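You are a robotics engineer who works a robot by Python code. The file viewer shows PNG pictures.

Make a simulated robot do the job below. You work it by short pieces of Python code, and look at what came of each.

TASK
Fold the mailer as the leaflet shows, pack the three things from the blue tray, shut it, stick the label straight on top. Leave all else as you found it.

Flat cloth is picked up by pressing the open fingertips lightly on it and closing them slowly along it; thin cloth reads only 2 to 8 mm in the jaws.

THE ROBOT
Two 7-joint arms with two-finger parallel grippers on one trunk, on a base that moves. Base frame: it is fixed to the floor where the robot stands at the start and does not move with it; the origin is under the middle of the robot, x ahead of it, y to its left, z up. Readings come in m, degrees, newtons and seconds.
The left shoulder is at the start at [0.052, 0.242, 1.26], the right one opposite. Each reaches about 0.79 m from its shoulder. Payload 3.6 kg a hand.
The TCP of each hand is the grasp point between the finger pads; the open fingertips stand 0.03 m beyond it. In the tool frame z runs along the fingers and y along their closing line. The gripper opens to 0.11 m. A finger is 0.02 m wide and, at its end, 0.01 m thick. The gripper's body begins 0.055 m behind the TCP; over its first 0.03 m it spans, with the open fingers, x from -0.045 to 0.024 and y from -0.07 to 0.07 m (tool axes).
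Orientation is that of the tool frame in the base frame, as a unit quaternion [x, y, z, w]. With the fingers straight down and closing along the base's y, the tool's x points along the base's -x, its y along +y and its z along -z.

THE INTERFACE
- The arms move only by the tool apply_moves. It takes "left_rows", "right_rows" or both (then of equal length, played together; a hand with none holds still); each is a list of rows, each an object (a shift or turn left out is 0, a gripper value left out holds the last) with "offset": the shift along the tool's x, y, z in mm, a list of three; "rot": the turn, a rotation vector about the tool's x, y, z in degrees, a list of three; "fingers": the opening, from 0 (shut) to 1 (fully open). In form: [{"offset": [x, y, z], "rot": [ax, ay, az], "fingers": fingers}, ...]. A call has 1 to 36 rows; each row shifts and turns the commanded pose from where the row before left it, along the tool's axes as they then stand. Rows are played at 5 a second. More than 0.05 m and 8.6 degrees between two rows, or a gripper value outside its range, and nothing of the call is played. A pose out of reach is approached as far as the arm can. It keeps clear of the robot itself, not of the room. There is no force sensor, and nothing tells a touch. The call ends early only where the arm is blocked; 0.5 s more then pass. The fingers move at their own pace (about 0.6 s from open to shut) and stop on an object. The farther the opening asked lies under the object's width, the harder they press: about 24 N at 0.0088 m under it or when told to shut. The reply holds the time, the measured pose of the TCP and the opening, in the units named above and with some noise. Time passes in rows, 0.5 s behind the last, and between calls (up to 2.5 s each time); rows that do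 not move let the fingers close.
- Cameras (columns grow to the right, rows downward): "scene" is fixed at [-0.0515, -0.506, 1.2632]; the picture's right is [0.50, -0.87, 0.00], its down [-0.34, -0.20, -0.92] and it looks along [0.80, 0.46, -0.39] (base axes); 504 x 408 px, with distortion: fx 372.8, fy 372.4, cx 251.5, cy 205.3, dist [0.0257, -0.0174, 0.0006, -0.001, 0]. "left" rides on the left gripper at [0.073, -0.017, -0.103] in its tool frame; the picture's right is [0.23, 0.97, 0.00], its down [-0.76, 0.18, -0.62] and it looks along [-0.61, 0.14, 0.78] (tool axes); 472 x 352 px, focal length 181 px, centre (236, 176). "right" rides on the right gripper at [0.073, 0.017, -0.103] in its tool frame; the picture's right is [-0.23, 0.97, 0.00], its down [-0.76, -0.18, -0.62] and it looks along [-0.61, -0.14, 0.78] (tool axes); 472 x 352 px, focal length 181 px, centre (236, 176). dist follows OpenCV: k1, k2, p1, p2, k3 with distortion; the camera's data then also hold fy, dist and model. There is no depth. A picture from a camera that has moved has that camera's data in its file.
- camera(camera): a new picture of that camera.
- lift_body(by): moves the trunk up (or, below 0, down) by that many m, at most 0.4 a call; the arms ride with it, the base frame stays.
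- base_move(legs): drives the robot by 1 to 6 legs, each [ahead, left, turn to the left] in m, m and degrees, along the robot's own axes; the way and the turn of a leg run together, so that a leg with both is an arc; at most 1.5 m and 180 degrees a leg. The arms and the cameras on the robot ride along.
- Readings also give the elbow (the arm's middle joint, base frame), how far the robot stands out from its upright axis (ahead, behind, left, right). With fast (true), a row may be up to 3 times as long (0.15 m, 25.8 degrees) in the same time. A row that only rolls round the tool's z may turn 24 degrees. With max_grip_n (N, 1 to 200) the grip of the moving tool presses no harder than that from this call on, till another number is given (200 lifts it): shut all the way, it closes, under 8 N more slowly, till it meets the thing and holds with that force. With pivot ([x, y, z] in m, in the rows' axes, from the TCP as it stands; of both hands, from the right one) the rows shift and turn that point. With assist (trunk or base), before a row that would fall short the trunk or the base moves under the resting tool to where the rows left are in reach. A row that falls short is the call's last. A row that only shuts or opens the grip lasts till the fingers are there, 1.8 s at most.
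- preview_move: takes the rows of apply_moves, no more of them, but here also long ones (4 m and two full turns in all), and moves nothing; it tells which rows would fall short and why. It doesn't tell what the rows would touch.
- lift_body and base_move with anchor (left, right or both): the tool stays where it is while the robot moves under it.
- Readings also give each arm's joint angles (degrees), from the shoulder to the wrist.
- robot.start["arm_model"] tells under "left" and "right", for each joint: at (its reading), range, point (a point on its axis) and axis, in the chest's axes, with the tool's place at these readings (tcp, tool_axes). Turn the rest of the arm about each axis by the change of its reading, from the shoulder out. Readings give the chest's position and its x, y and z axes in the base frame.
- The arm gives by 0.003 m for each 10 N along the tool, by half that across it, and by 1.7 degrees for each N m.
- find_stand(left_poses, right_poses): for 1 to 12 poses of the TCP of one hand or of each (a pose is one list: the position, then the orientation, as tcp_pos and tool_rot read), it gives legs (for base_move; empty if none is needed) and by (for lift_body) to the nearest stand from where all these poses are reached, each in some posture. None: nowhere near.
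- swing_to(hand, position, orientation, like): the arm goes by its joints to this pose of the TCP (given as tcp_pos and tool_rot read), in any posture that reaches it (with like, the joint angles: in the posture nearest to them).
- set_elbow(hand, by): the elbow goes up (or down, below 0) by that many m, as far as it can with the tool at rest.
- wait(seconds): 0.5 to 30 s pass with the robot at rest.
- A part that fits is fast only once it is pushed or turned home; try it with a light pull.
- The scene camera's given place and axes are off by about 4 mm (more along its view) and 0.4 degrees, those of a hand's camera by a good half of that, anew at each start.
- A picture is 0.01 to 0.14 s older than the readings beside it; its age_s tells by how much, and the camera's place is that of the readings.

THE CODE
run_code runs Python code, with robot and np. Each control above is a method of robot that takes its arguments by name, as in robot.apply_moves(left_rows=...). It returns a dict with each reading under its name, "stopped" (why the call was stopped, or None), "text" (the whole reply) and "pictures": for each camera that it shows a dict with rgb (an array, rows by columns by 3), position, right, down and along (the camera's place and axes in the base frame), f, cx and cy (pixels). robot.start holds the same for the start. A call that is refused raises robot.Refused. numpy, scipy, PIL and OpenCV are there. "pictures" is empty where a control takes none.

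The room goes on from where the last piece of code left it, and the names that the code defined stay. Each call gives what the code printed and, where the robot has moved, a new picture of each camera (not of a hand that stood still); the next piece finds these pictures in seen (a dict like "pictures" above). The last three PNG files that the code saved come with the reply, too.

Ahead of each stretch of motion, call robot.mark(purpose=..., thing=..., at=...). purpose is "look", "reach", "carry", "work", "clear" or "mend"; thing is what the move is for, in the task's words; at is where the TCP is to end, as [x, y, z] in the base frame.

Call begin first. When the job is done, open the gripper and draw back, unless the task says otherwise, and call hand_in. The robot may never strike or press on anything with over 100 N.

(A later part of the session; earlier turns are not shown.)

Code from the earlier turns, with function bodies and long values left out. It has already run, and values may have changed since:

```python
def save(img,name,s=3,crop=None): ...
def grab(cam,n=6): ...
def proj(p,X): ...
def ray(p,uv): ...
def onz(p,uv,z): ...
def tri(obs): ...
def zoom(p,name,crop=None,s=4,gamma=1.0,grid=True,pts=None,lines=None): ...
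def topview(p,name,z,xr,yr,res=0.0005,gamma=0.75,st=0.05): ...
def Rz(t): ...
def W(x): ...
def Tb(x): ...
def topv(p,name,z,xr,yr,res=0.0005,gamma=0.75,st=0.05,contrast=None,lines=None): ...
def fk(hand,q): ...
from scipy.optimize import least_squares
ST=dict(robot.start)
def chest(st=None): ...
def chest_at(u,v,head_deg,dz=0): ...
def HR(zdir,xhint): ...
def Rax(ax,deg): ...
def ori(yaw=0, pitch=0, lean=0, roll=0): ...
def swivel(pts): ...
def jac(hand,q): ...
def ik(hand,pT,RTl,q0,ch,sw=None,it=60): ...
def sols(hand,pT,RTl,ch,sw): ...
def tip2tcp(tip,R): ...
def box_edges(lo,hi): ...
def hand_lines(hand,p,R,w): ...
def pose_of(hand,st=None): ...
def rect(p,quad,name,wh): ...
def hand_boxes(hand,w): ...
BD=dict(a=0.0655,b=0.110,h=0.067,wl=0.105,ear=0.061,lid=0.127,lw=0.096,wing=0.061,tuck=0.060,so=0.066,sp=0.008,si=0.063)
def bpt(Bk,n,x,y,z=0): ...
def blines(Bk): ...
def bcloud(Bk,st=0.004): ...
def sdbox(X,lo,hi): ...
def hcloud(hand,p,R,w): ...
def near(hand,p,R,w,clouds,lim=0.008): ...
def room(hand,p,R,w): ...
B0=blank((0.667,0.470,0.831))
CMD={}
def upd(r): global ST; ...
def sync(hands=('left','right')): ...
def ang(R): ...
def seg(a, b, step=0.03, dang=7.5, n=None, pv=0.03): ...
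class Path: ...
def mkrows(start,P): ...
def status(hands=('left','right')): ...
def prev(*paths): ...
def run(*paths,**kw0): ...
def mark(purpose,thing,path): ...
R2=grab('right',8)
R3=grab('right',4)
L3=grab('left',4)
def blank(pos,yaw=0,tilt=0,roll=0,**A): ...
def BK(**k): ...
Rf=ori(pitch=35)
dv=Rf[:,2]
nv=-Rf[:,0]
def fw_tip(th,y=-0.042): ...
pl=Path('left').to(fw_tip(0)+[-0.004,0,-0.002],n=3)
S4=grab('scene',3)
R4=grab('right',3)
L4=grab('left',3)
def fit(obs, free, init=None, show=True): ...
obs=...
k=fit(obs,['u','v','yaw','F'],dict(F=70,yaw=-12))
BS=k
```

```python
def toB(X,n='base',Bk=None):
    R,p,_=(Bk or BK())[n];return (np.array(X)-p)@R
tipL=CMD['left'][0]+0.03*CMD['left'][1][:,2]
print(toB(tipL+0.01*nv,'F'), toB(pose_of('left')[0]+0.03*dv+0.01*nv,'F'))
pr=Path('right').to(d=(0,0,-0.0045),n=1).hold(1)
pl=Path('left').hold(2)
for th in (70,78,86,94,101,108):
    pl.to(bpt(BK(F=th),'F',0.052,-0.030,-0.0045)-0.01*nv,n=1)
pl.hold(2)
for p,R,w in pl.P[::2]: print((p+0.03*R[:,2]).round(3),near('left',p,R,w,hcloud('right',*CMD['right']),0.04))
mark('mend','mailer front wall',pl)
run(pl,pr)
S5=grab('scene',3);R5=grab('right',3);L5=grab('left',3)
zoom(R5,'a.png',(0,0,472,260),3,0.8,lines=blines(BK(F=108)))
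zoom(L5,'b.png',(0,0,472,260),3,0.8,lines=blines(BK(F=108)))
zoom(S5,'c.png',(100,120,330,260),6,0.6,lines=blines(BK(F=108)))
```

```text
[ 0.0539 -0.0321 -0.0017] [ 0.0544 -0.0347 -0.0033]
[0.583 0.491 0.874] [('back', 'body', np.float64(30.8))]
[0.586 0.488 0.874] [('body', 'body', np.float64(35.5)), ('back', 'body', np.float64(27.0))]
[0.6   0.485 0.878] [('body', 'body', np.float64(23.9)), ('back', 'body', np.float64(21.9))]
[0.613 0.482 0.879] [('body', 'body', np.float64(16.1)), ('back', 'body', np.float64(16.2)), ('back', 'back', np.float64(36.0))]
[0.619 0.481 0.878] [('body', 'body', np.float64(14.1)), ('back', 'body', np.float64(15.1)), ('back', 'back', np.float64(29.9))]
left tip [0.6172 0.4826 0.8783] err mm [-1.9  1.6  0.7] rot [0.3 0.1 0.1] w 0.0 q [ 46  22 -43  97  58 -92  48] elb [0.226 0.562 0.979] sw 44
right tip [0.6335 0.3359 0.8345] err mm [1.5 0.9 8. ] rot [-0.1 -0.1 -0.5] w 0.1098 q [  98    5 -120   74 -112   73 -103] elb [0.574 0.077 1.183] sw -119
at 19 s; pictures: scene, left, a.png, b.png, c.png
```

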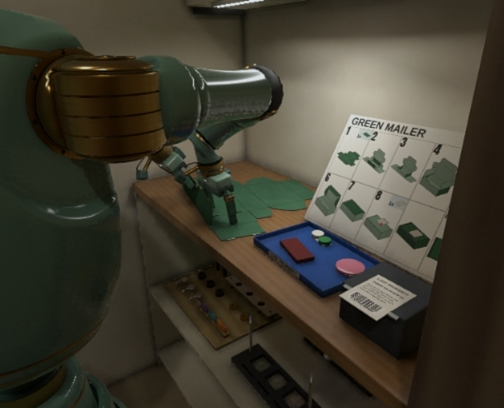

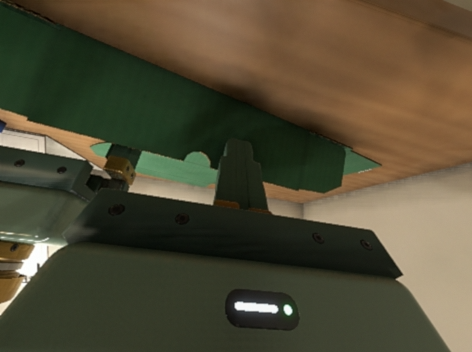

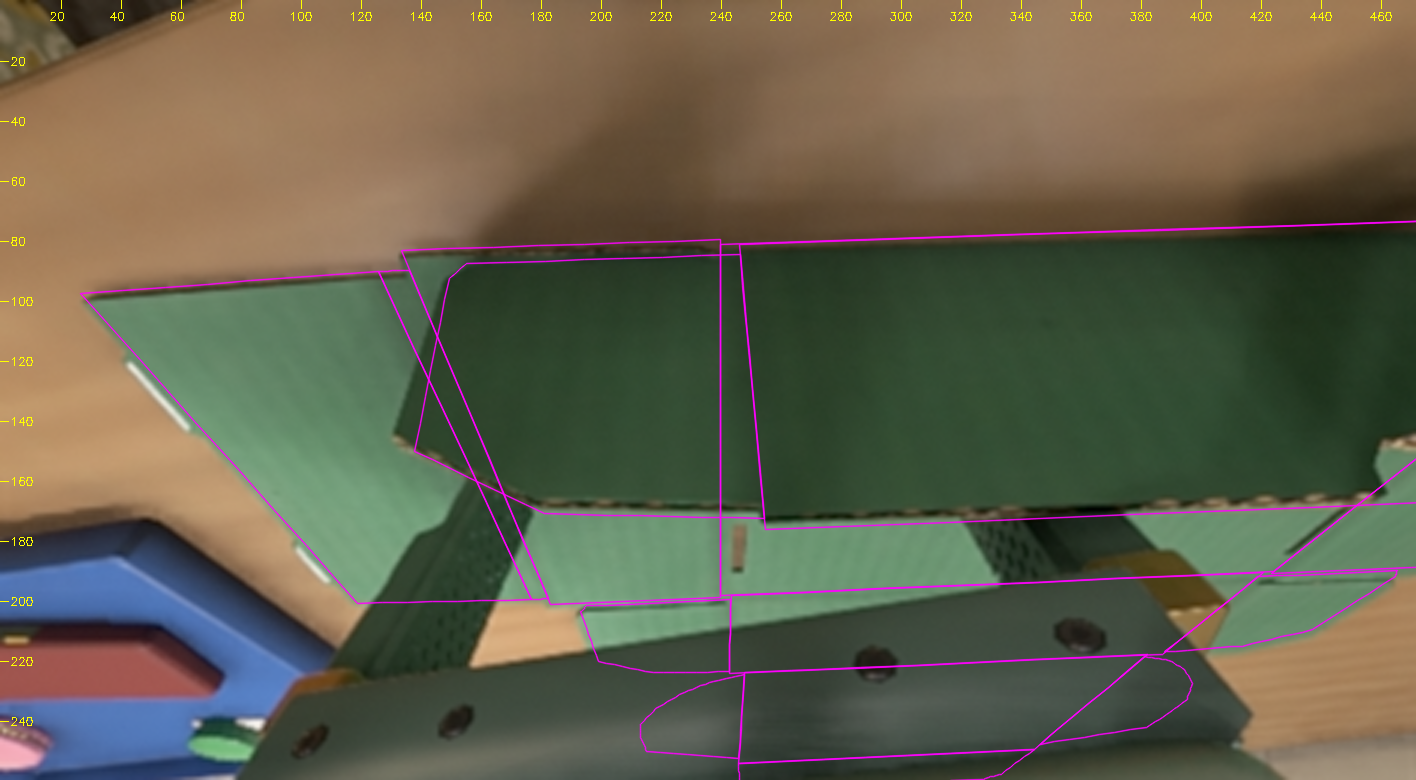

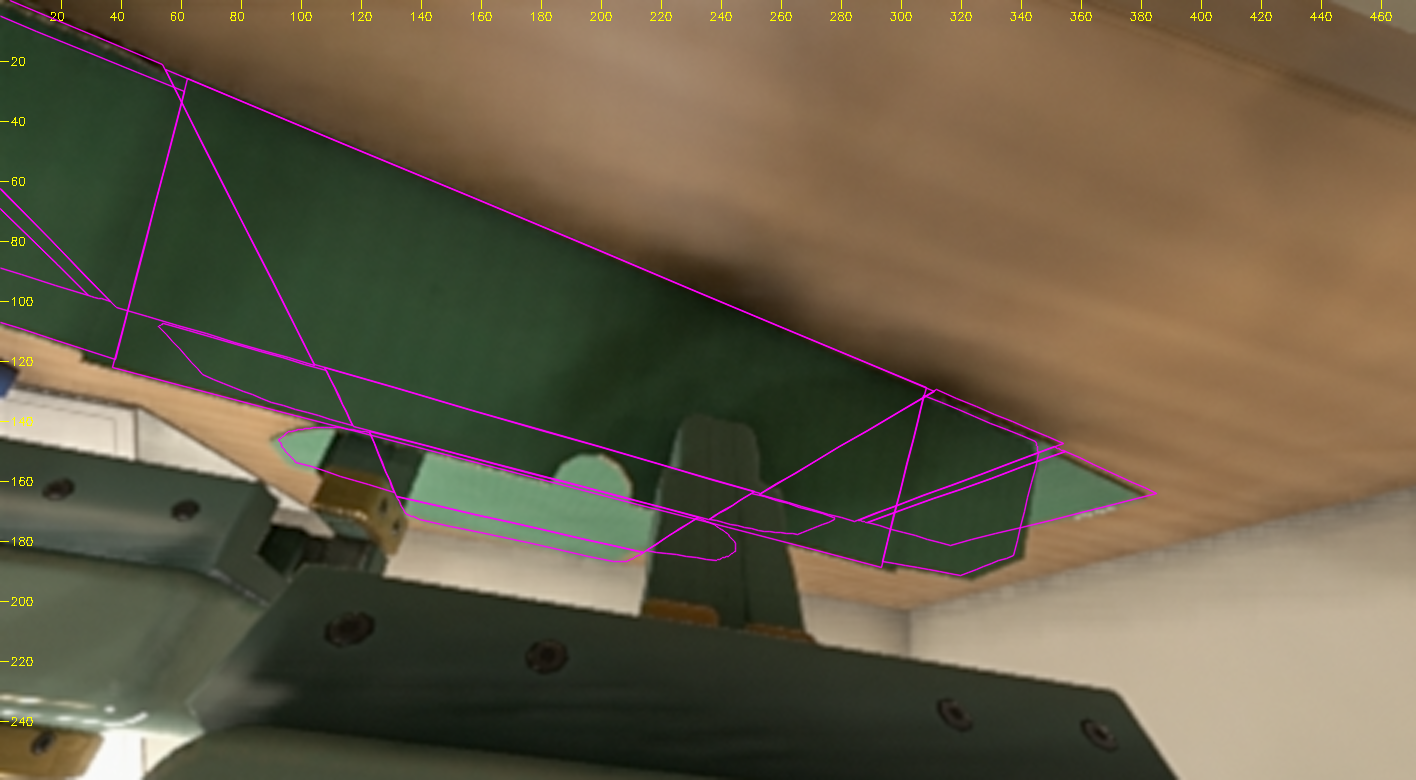

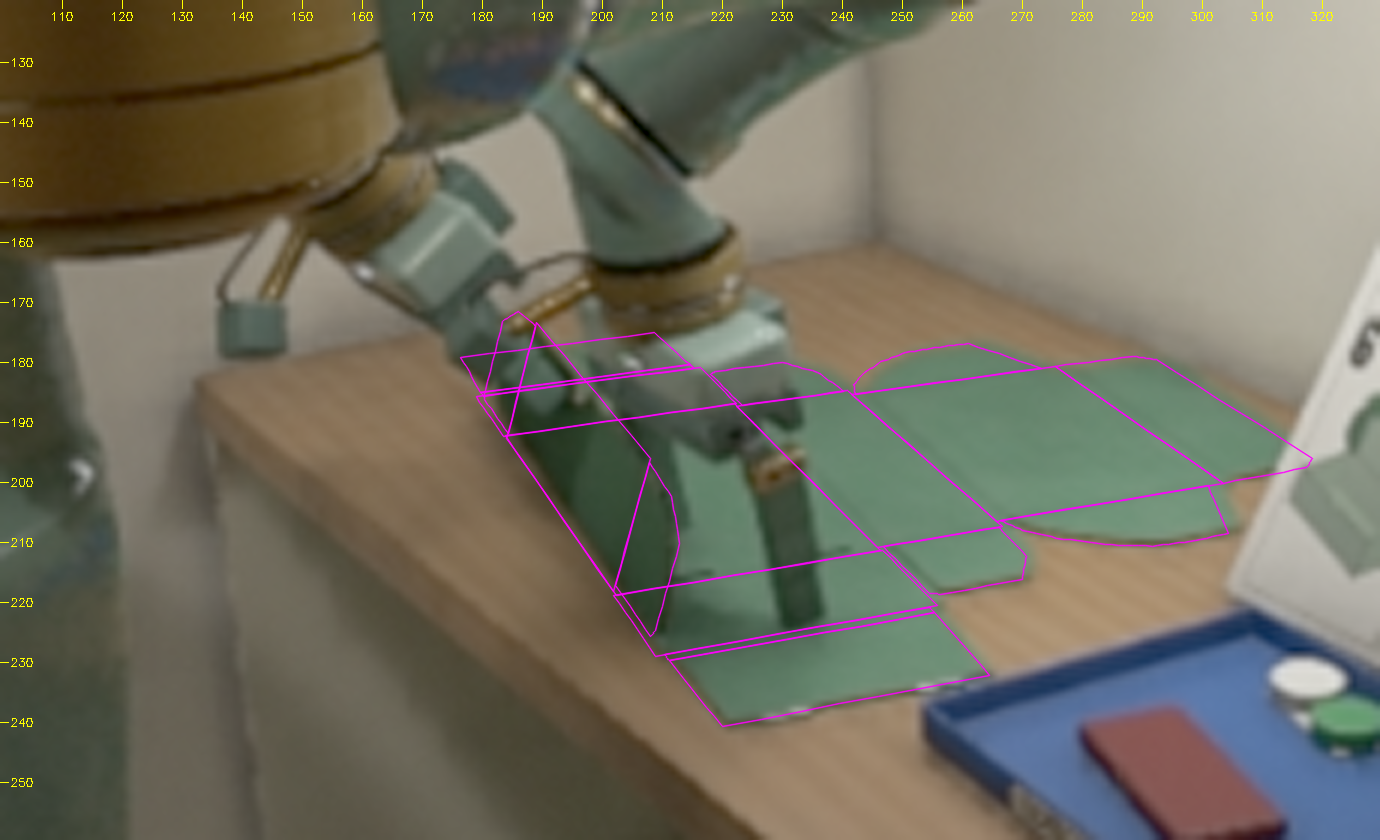

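```python
pl=Path('left').via([(0.592,0.49,0.885),(0.585,0.50,0.925)],ori(pitch=22,yaw=-6),w=0.05,n=4).hold(1)
mark('clear','mailer front wall',pl)
run(pl)
S6=grab('scene',3);R6=grab('right',3);L6=grab('left',3)
zoom(R6,'a.png',(0,0,472,260),3,0.8,lines=blines(BK(F=90)))
zoom(L6,'b.png',(0,0,472,260),3,0.8,lines=blines(BK(F=90)))
```

```text
left tip [0.5847 0.4987 0.9258] err mm [-0.3 -1.3  0.8] rot [0.2 0.  0.2] w 0.0499 q [  56   25  -43   97   84 -115   53] elb [0.245 0.59  1.024] sw 48
at 21 s; pictures: scene, left, a.png, b.png
```

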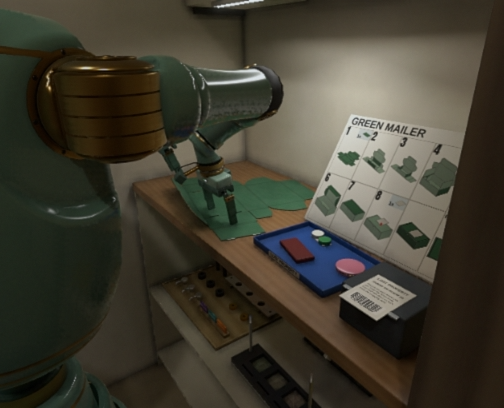

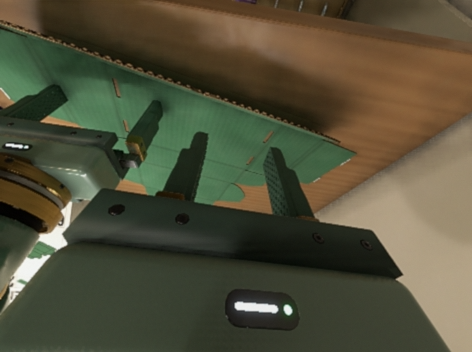

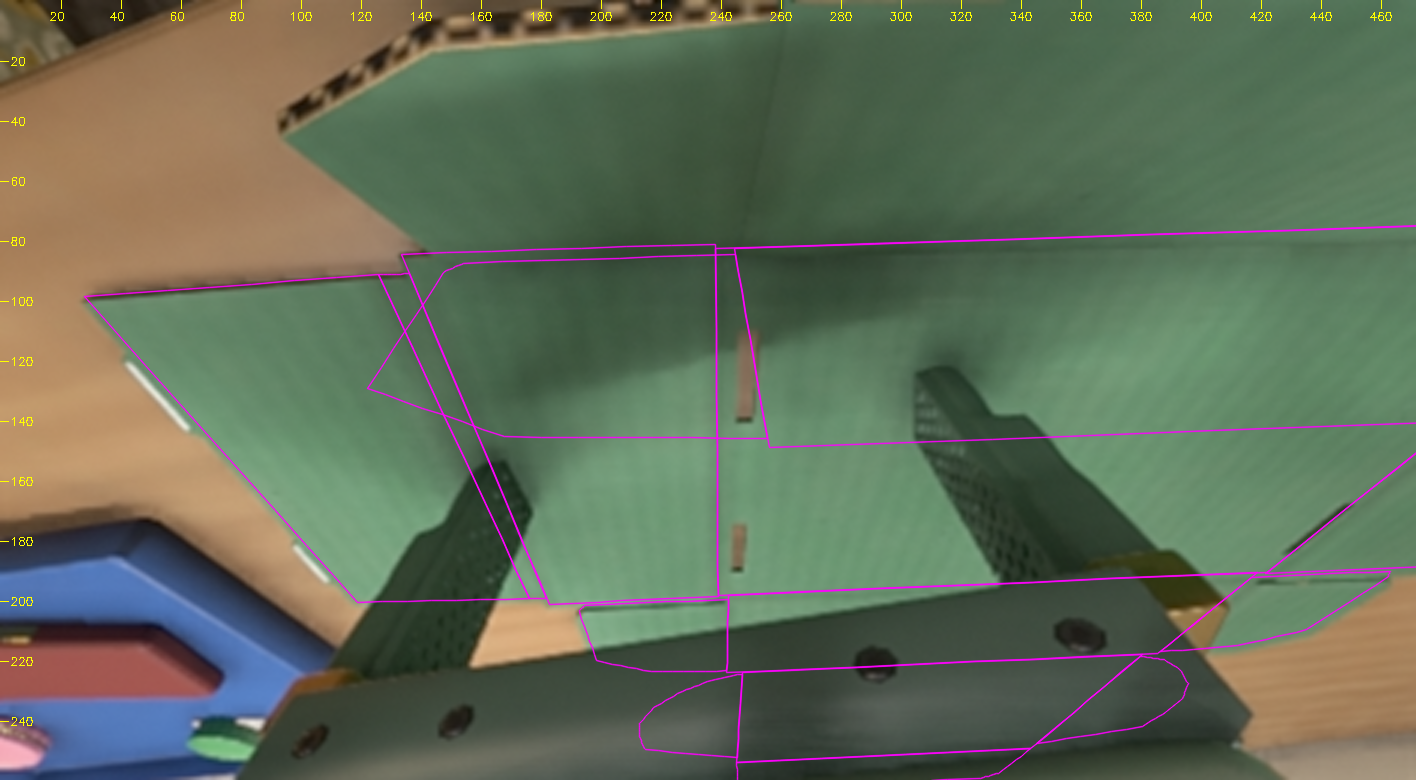

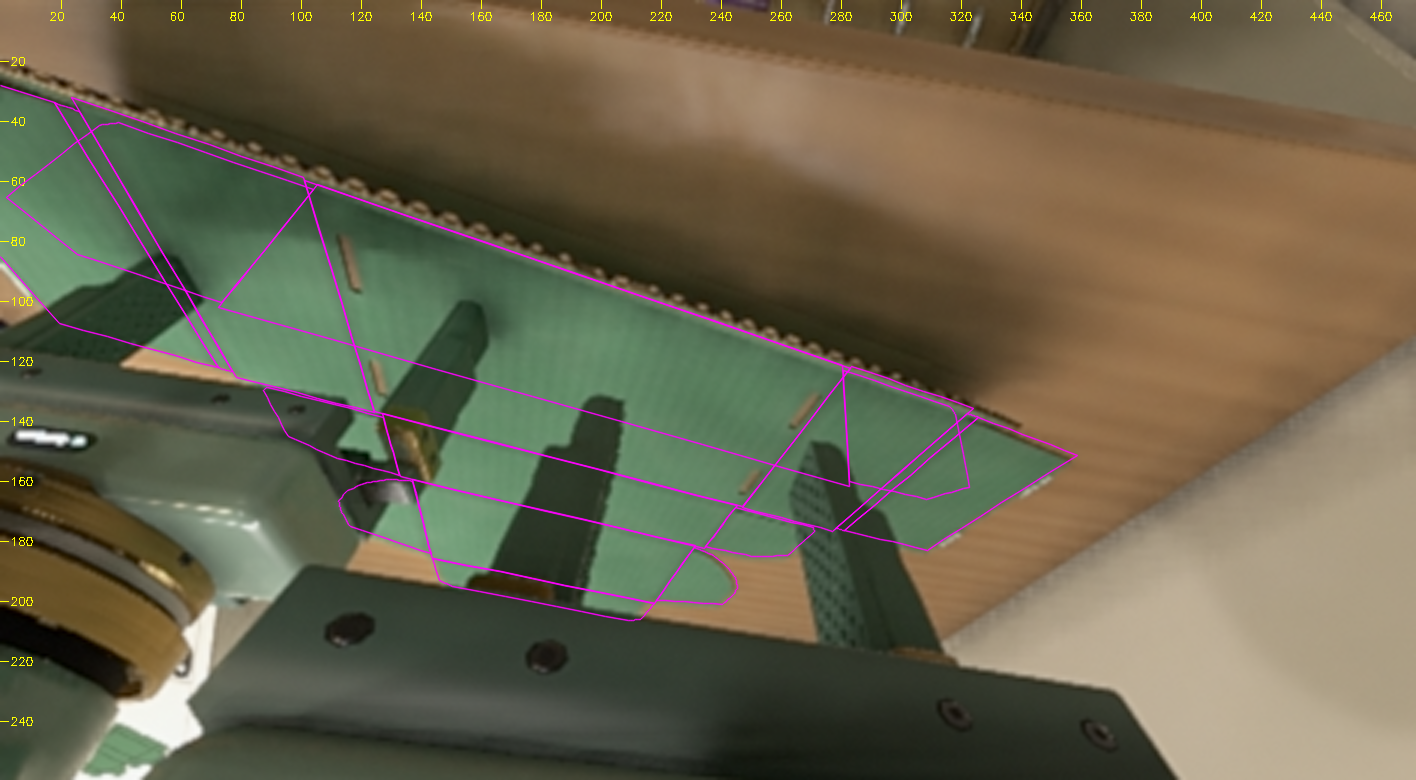

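```python
k=fit([(R6,(93,44.5),'FR',BD['ear'],0.048),(R6,(145,16.5),'FR',0.036,0.061),(R6,(262,6),'F',BD['h'],0.105)],['F'],dict(F=50))
print(bpt(BK(F=50),'FR',BD['ear'],0.048),BK()['FR'][2])
r=robot.wait(seconds=3);upd(r)
R7=grab('right',3)
zoom(R7,'a.png',(60,0,300,110),6,0.8,lines=blines(BK(F=k['F'])))
zoom(R6,'b.png',(60,0,300,110),6,0.8)
```

```text
{'F': np.float64(52.1)} res [81.3 57.5 57.9 87.6 -2.2  0.9]
[0.6038 0.287  0.7957] [[ 0.     -0.003 ]
 [ 0.0565 -0.003 ]
 [ 0.0595 -0.007 ]
 [ 0.0595 -0.048 ]
 [ 0.036  -0.061 ]
 [ 0.     -0.0635]]
at 24 s; pictures: scene, a.png, b.png
```

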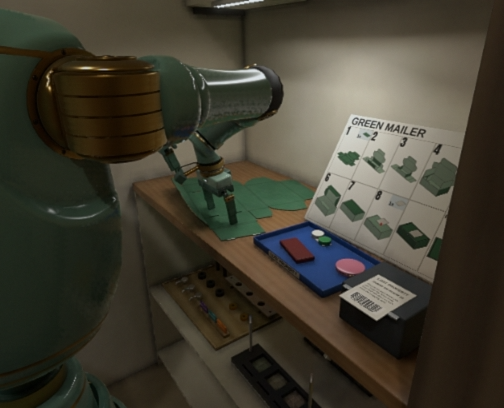

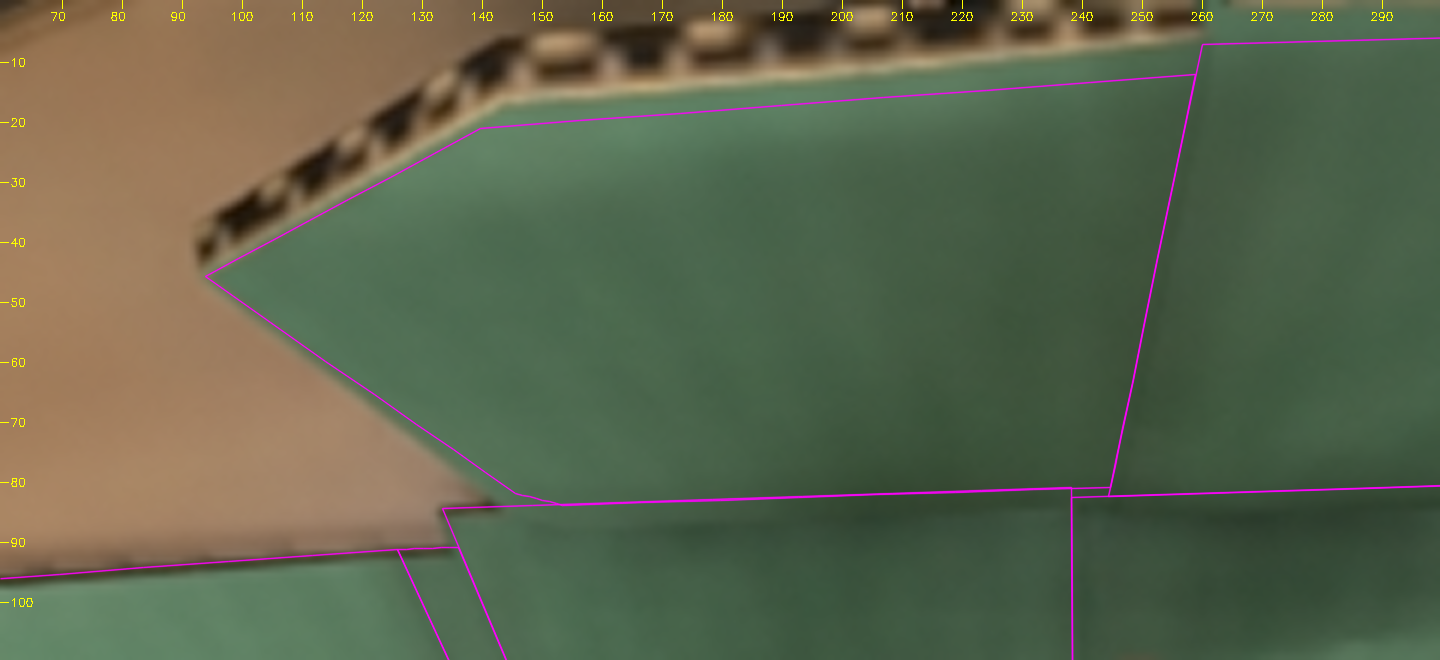

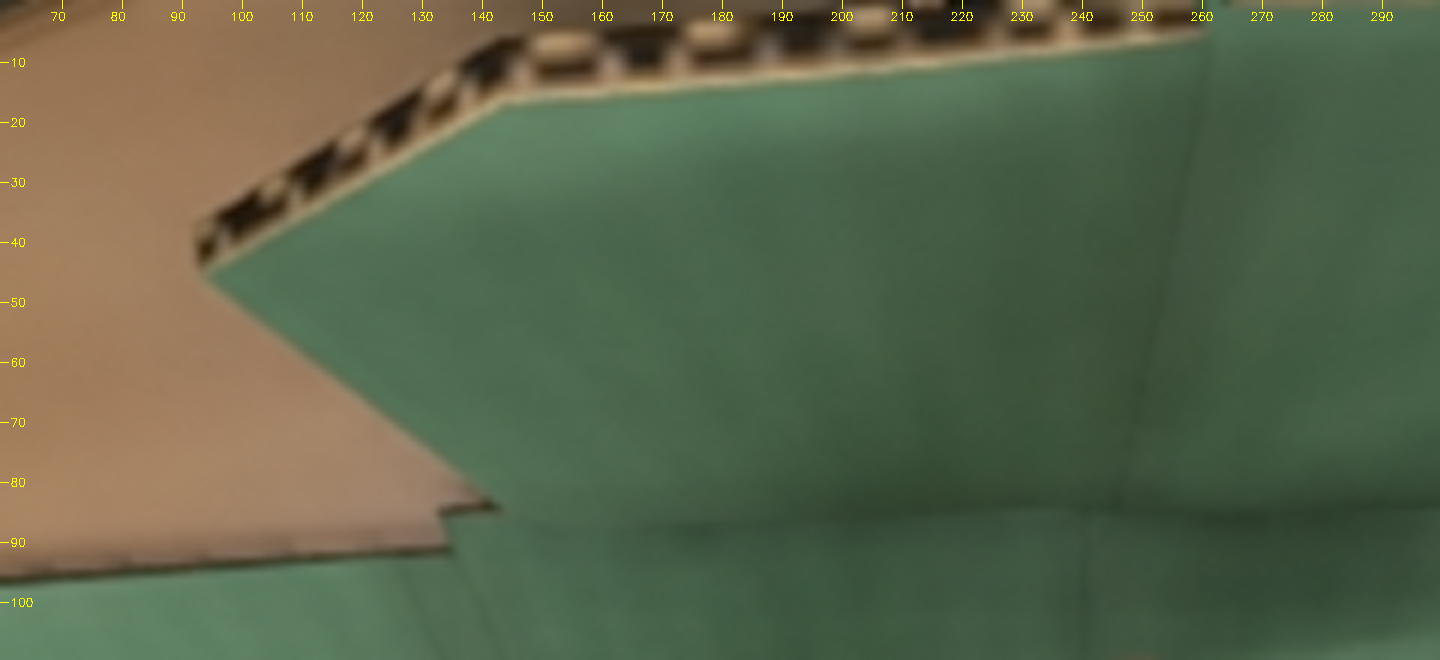

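```python
BS['F']=52
ZB=0.8325
def hold_pose(Bk,x,y,pitch,yaw,press=0.007):
    R=ori(pitch=pitch,yaw=yaw);t=bpt(Bk,'base',x,y);t[2]=ZB+0.01*np.sin(np.radians(abs(pitch)))+0.0005-press
    return t,R
t1,R1_=hold_pose(BK(),0.042,-0.09,10,-12.5)
B2=blank((0.612,0.425,ZB),F=52)
t2,R2_=hold_pose(B2,0.042,-0.09,10,0)
pr=Path('right').to(d=(0,0,0.016),n=1).to(t1+[0,0,0.016],R1_,n=3).to(t1,n=2).hold(1).to(t2,R2_,n=9).hold(1)
pl=Path('left').hold(2).via([(0.53,0.50,0.93),(0.47,0.47,0.91)],ori(pitch=25),w=0.0,n=12)
print(t1,t2);prev(pr);mark('mend','mailer',pr)
run(pr,pl)
S7=grab('scene',3);R7=grab('right',3);L7=grab('left',3)
zoom(R7,'a.png',(0,0,472,260),3,0.8,lines=blines(B2))
zoom(L7,'b.png',(0,0,472,260),3,0.8,lines=blines(B2))
zoom(S7,'c.png',(100,120,330,260),6,0.6,lines=blines(B2))
```

```text
[0.6937 0.3434 0.8277] [0.654  0.335  0.8277]
right 17 every row is in reach
right tip [0.6564 0.3358 0.8336] err mm [2.4 0.8 5.9] rot [ 0.1 -0.4  0.1] w 0.1096 q [  97    5 -120   69 -111   72 -108] elb [0.571 0.079 1.184] sw -119
left tip [0.4695 0.4703 0.9096] err mm [-0.5  0.3 -0.4] rot [-0.2  0.1 -0. ] w 0.0 q [  42   39  -44  127   82 -117   74] elb [0.152 0.618 0.999] sw 54
at 28 s; pictures: scene, right, left, a.png, b.png, c.png
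```

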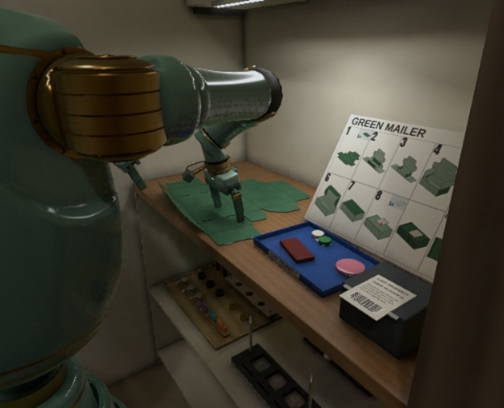

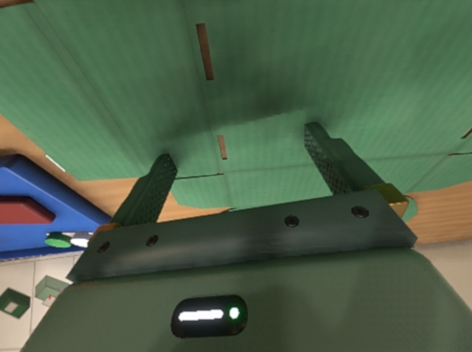

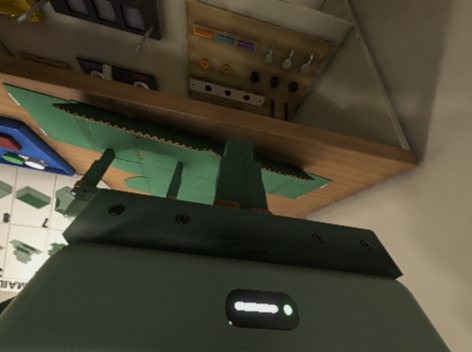

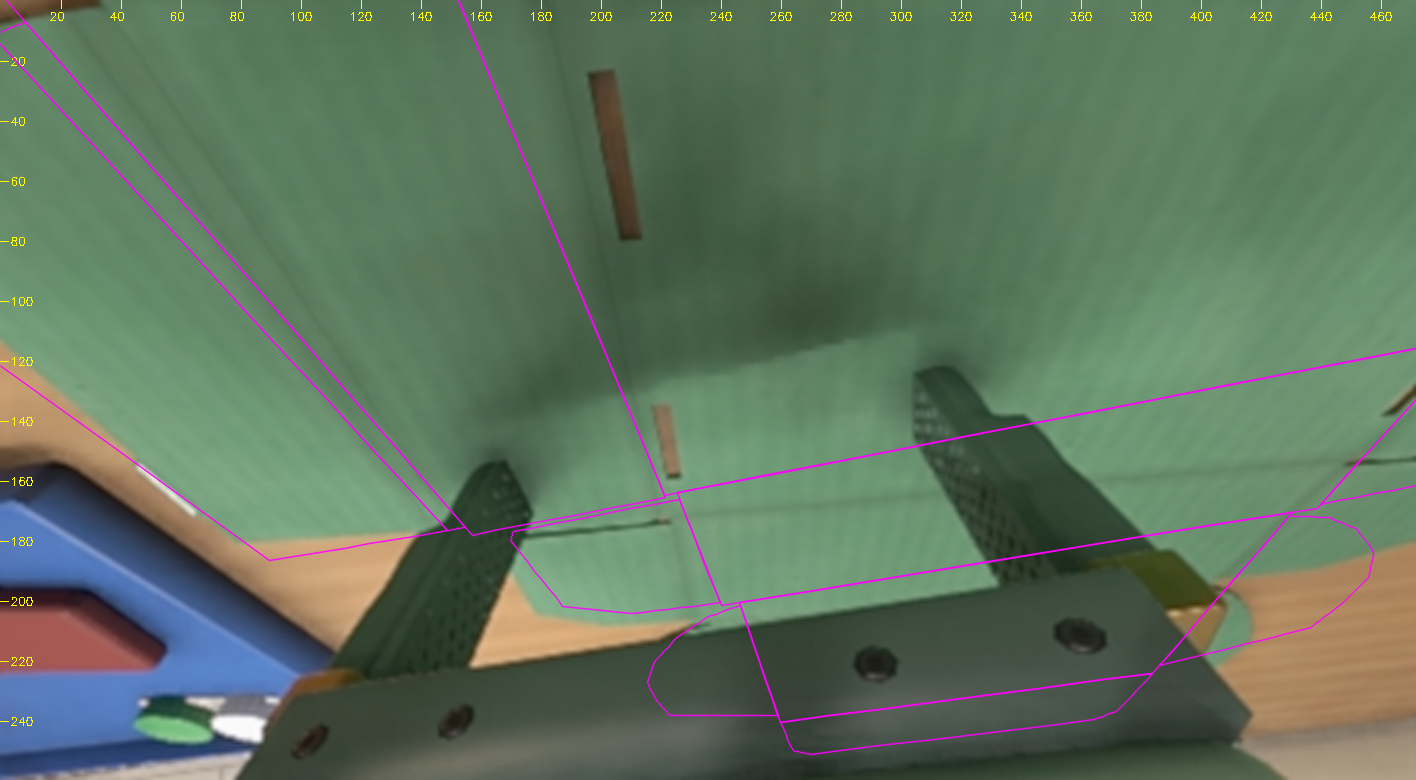

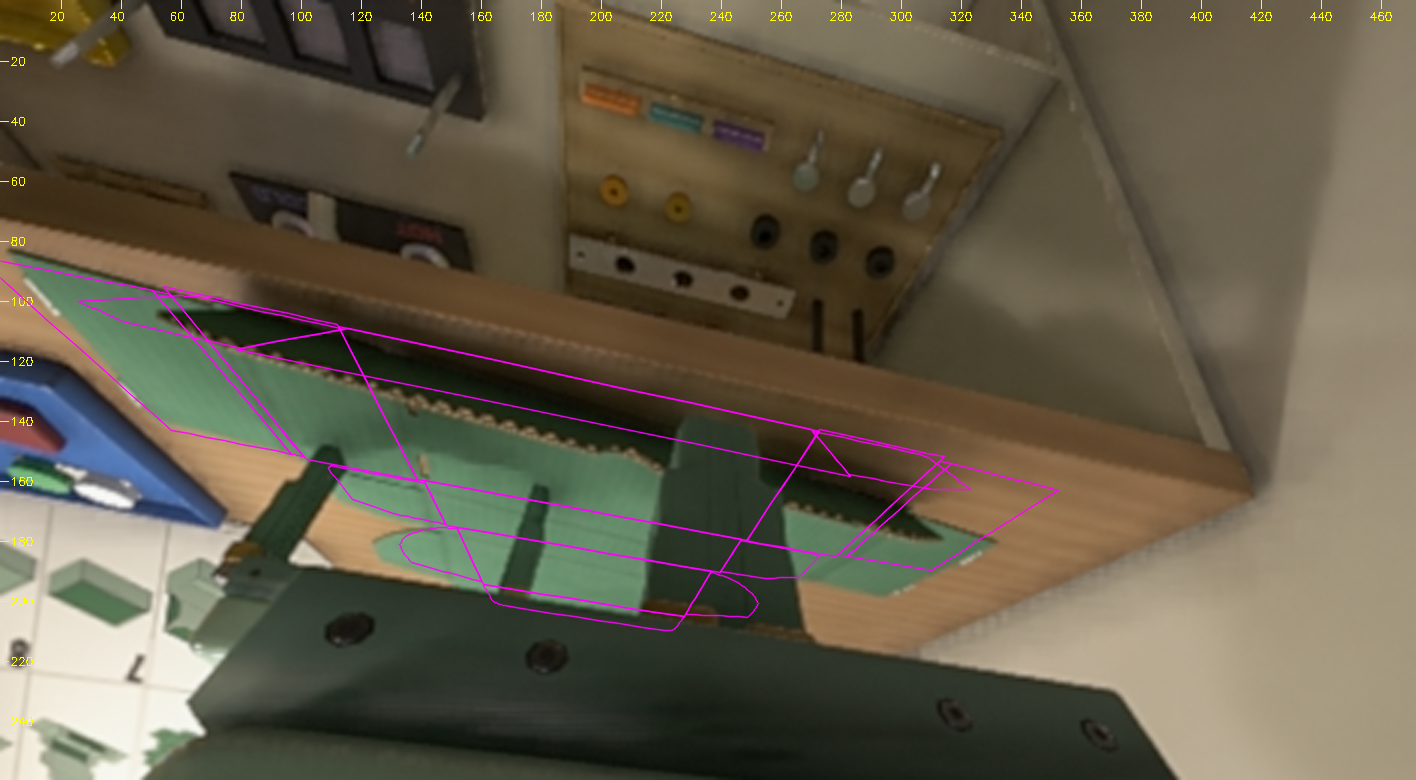

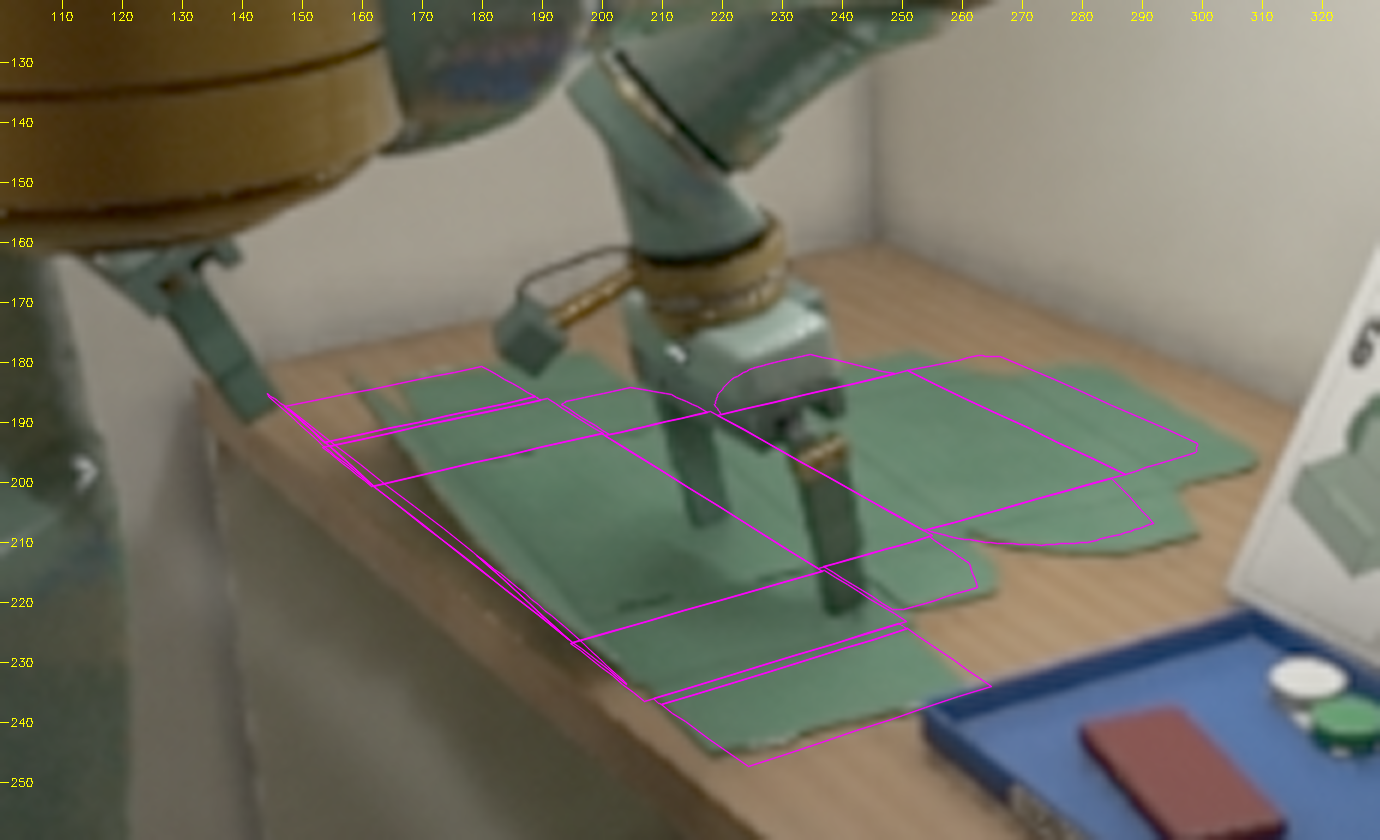

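```python
SL=lambda s,i,e:('base',(-0.047,-0.021,0.021,0.047)[2*i+e],s*0.103)
k=fit([(R7,(200,23.5),*SL(-1,0,0)),(R7,(210,79.5),*SL(-1,0,1)),(R7,(220.5,134.5),*SL(-1,1,0)),(R7,(224,158.5),*SL(-1,1,1)),(R7,(462.5,137.5),*SL(1,1,1)),(R7,(79,180),'IR',BD['si'],0.059),(L7,(3,84),'IR',BD['si'],-0.059),(L7,(331.5,180),'IL',BD['si'],0.059)],['u','v','yaw'],dict(yaw=-6,pos=[0.635,0.433,ZB]))
BS=k
yw=BS['yaw']
def ftip(th,pitch,y=-0.035,r=0.052):
    R=ori(pitch=pitch,yaw=yw);B=BK(F=th);C=bpt(B,'F',r,y,-0.0035)
    n=-B['F'][0][:,2]      # outward normal of the wall
    # support point of the fingertip towards the wall
    s=-np.sign(n@R[:,0])*0.01
    return C-s*R[:,0],R
pl=Path('left')
t,R=ftip(46,38);pl.via([t+[-0.035,0,0.0],t+[-0.004,0,-0.003]],R,n=4)
for th,pt in ((54,38),(64,36),(75,33),(86,30),(97,27),(108,24),(119,21),(130,18),(140,15),(150,12)):
    t,R=ftip(th,pt);pl.to(t,R,n=1)
    print(th,t.round(4),near('left',*pl.cur,hcloud('right',*CMD['right']),0.03),near('right',*CMD['right'],{n:x for n,x in bcloud(BK(F=th)).items() if n[0]=='F'},0.02),near('left',*pl.cur,bcloud(BK(F=th)),0.004))
pl.hold(2)
prev(pl)
```

```text
{'u': np.float64(638.1), 'v': np.float64(429.8), 'yaw': np.float64(-8.2)} res [ 0.6  0.7  0.2 -1.1 -0.3  0.1  0.4  0.  -0.7 -0.3  1.2  0.6 -2.8 -1.9  0.5 -0. ]
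54 [0.5385 0.4796 0.8664] [] [] [('tipp', 'F', np.float64(3.5)), ('tipm', 'F', np.float64(3.5))]
64 [0.5457 0.4785 0.8718] [] [] [('tipp', 'F', np.float64(3.5)), ('tipm', 'F', np.float64(3.5))]
75 [0.5544 0.4773 0.8764] [] [] [('tipp', 'F', np.float64(3.5)), ('tipm', 'F', np.float64(3.5))]
86 [0.5637 0.4759 0.8791] [] [] [('tipp', 'F', np.float64(3.5)), ('tipm', 'F', np.float64(3.5))]
97 [0.5733 0.4745 0.88  ] [] [] [('tipp', 'F', np.float64(3.5)), ('tipm', 'F', np.float64(3.5))]
108 [0.5829 0.4731 0.879 ] [] [] [('tipp', 'F', np.float64(3.5)), ('tipm', 'F', np.float64(3.5))]
119 [0.592  0.4718 0.8761] [('back', 'body', np.float64(21.9))] [] [('tipp', 'F', np.float64(3.5)), ('tipm', 'F', np.float64(3.5))]
130 [0.6003 0.4706 0.8715] [('body', 'body', np.float64(21.0)), ('back', 'body', np.float64(11.4)), ('back', 'wrist', np.float64(29.4))] [] [('tipp', 'F', np.float64(3.5)), ('tipm', 'F', np.float64(3.5))]
140 [0.607  0.4696 0.866 ] [('body', 'body', np.float64(9.2)), ('back', 'body', np.float64(2.8)), ('back', 'wrist', np.float64(27.9))] [('finp', 'F', np.float64(14.5))] [('tipp', 'F', np.float64(3.5)), ('tipm', 'F', np.float64(3.5))]
150 [0.6125 0.4688 0.8595] [('body', 'body', np.float64(1.9)), ('back', 'body', np.float64(0.2)), ('back', 'back', np.float64(26.7)), ('body', 'wrist', np.float64(29.4)), ('back', 'wrist', np.float64(26.4))] [('finp', 'F', np.float64(9.6))] [('tipp', 'F', np.float64(3.5)), ('tipm', 'F', np.float64(3.5))]
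left 16 every row is in reach
at 28 s; pictures: scene
```

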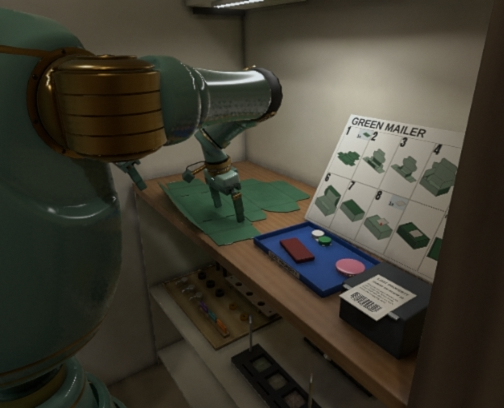

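```python
pl=Path('left')
t,R=ftip(46,36,-0.058);pl.via([t+[-0.035,0,0.0],t+[-0.004,0,-0.003]],R,n=4)
for th,pt in ((54,36),(64,35),(75,34),(86,33),(97,32),(108,31),(119,30),(130,29),(140,28),(150,27)):
    t,R=ftip(th,pt,-0.058);pl.to(t,R,n=1)
print(t.round(4),near('left',*pl.cur,hcloud('right',*CMD['right']),0.04))
pl.hold(1)
mark('work','mailer front wall',pl)
run(pl)
R8=grab('right',2);L8=grab('left',2)
zoom(R8,'a.png',(0,0,472,260),3,0.8,lines=blines(BK(F=150)))
zoom(L8,'b.png',(0,0,472,260),3,0.8,lines=blines(BK(F=150)))
```

```text
[0.6166 0.4915 0.857 ] [('body', 'body', np.float64(33.7)), ('back', 'body', np.float64(25.0))]
left tip [0.6149 0.4928 0.8611] err mm [-1.7  1.3  4.1] rot [ 0.3 -0.5  0.2] w 0.0 q [ 50  22 -44  88  69 -95  37] elb [0.242 0.566 0.993] sw 45
at 31 s; pictures: scene, left, a.png, b.png
```

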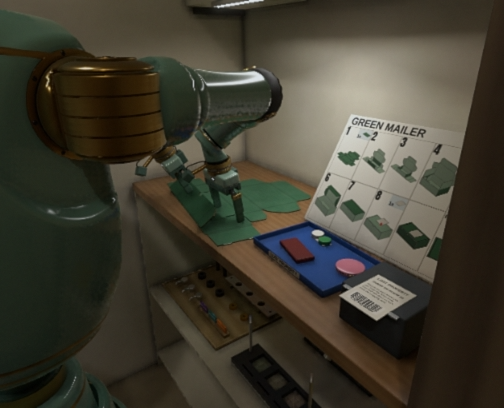

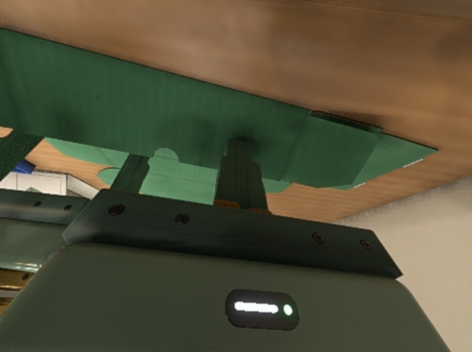

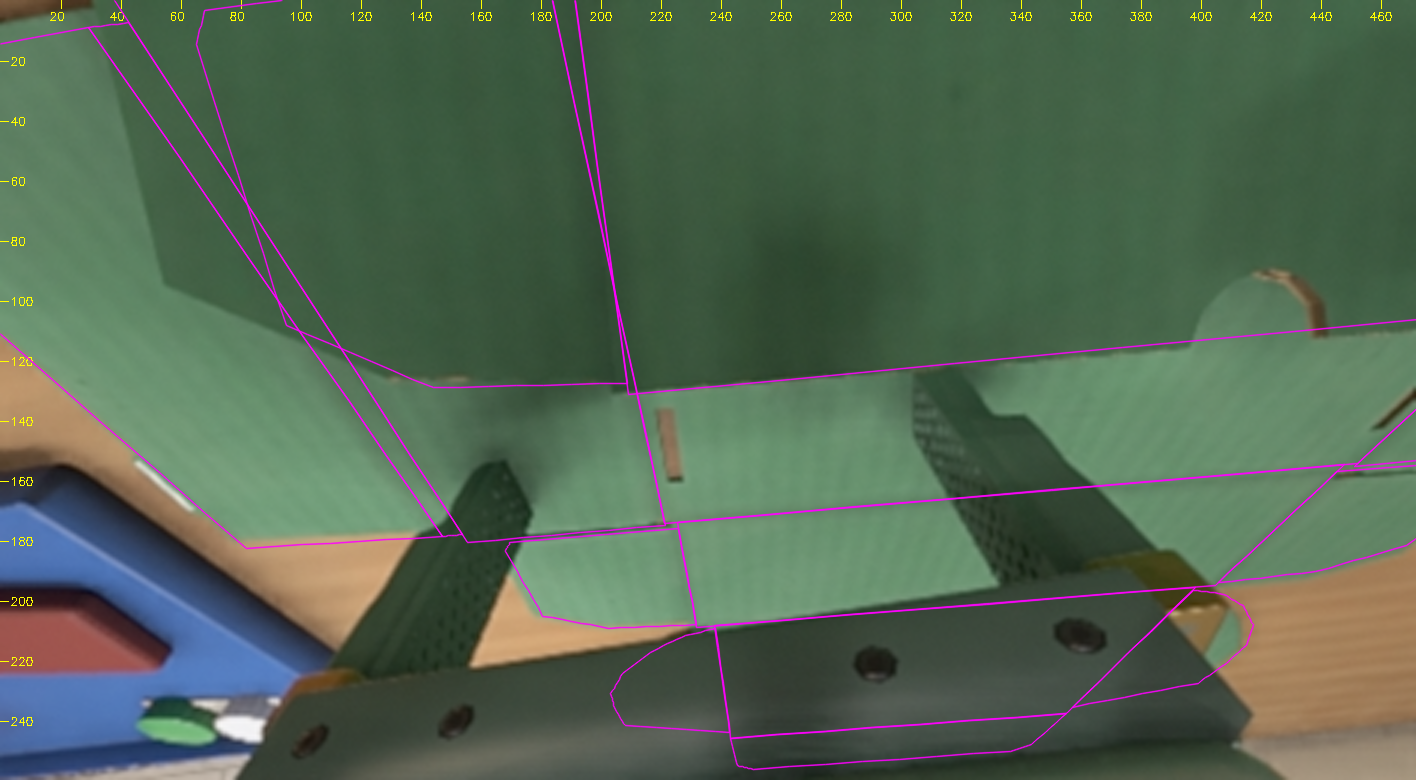

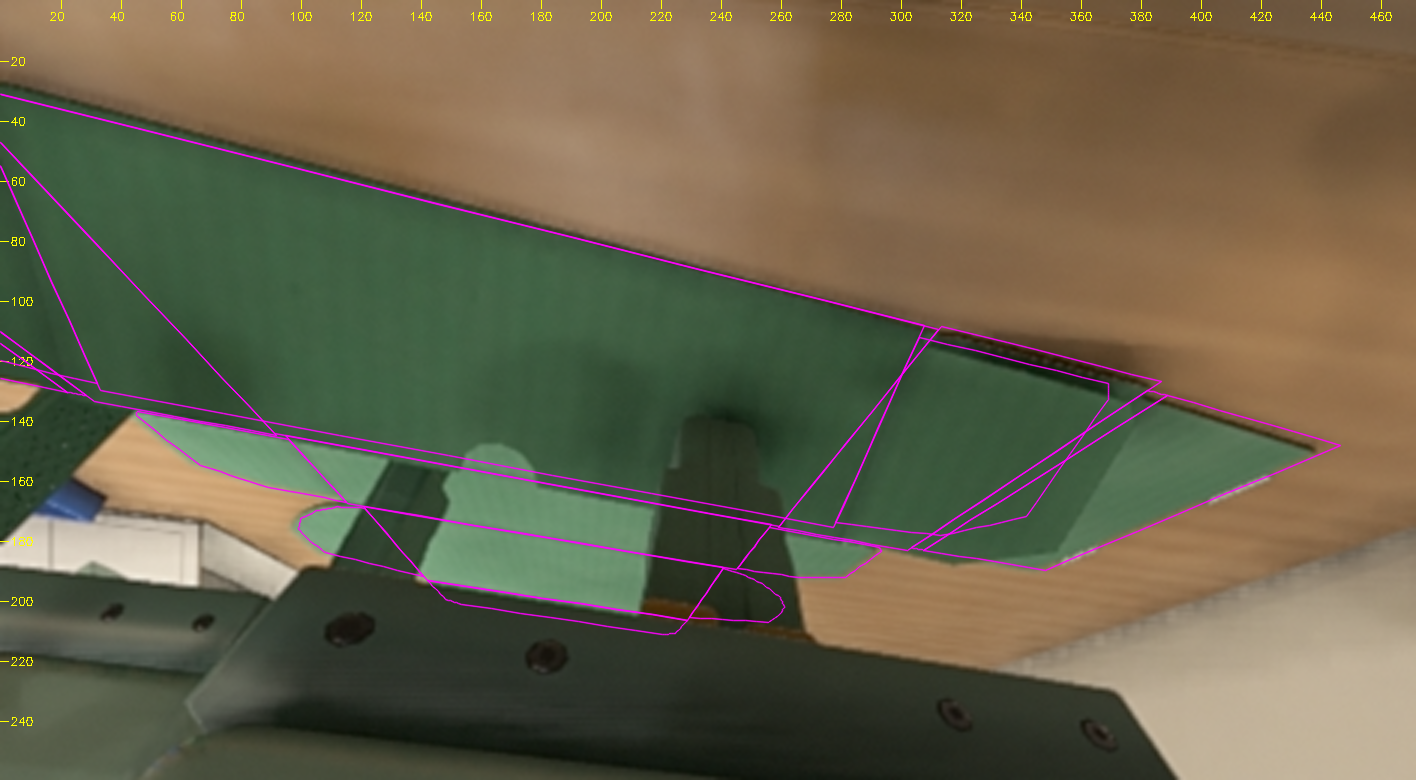

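```python
pl=Path('left')
for th,pt in ((128,28),(106,28),(85,28)):
    t,R=ftip(th,pt,-0.058,r=0.056);pl.to(t,R,n=1)
pl.to(d=(-0.012,0.002,0.04),R=ori(pitch=22,yaw=yw),w=0.04,n=2).hold(1)
mark('clear','mailer front wall',pl)
run(pl)
R9=grab('right',2);L9=grab('left',2);S9=grab('scene',3)
zoom(R9,'a.png',(0,0,472,260),3,0.8,lines=blines(BK(F=80)))
zoom(L9,'b.png',(0,0,472,260),3,0.8,lines=blines(BK(F=80)))
zoom(S9,'c.png',(100,120,330,260),6,0.6,lines=blines(BK(F=80)))
```

```text
left tip [0.5525 0.5014 0.9243] err mm [-1.1  0.5  1. ] rot [ 0.  -0.   0.1] w 0.0398 q [  54   30  -43  104   88 -115   54] elb [0.22  0.608 1.02 ] sw 50
at 33 s; pictures: scene, left, a.png, b.png, c.png
```

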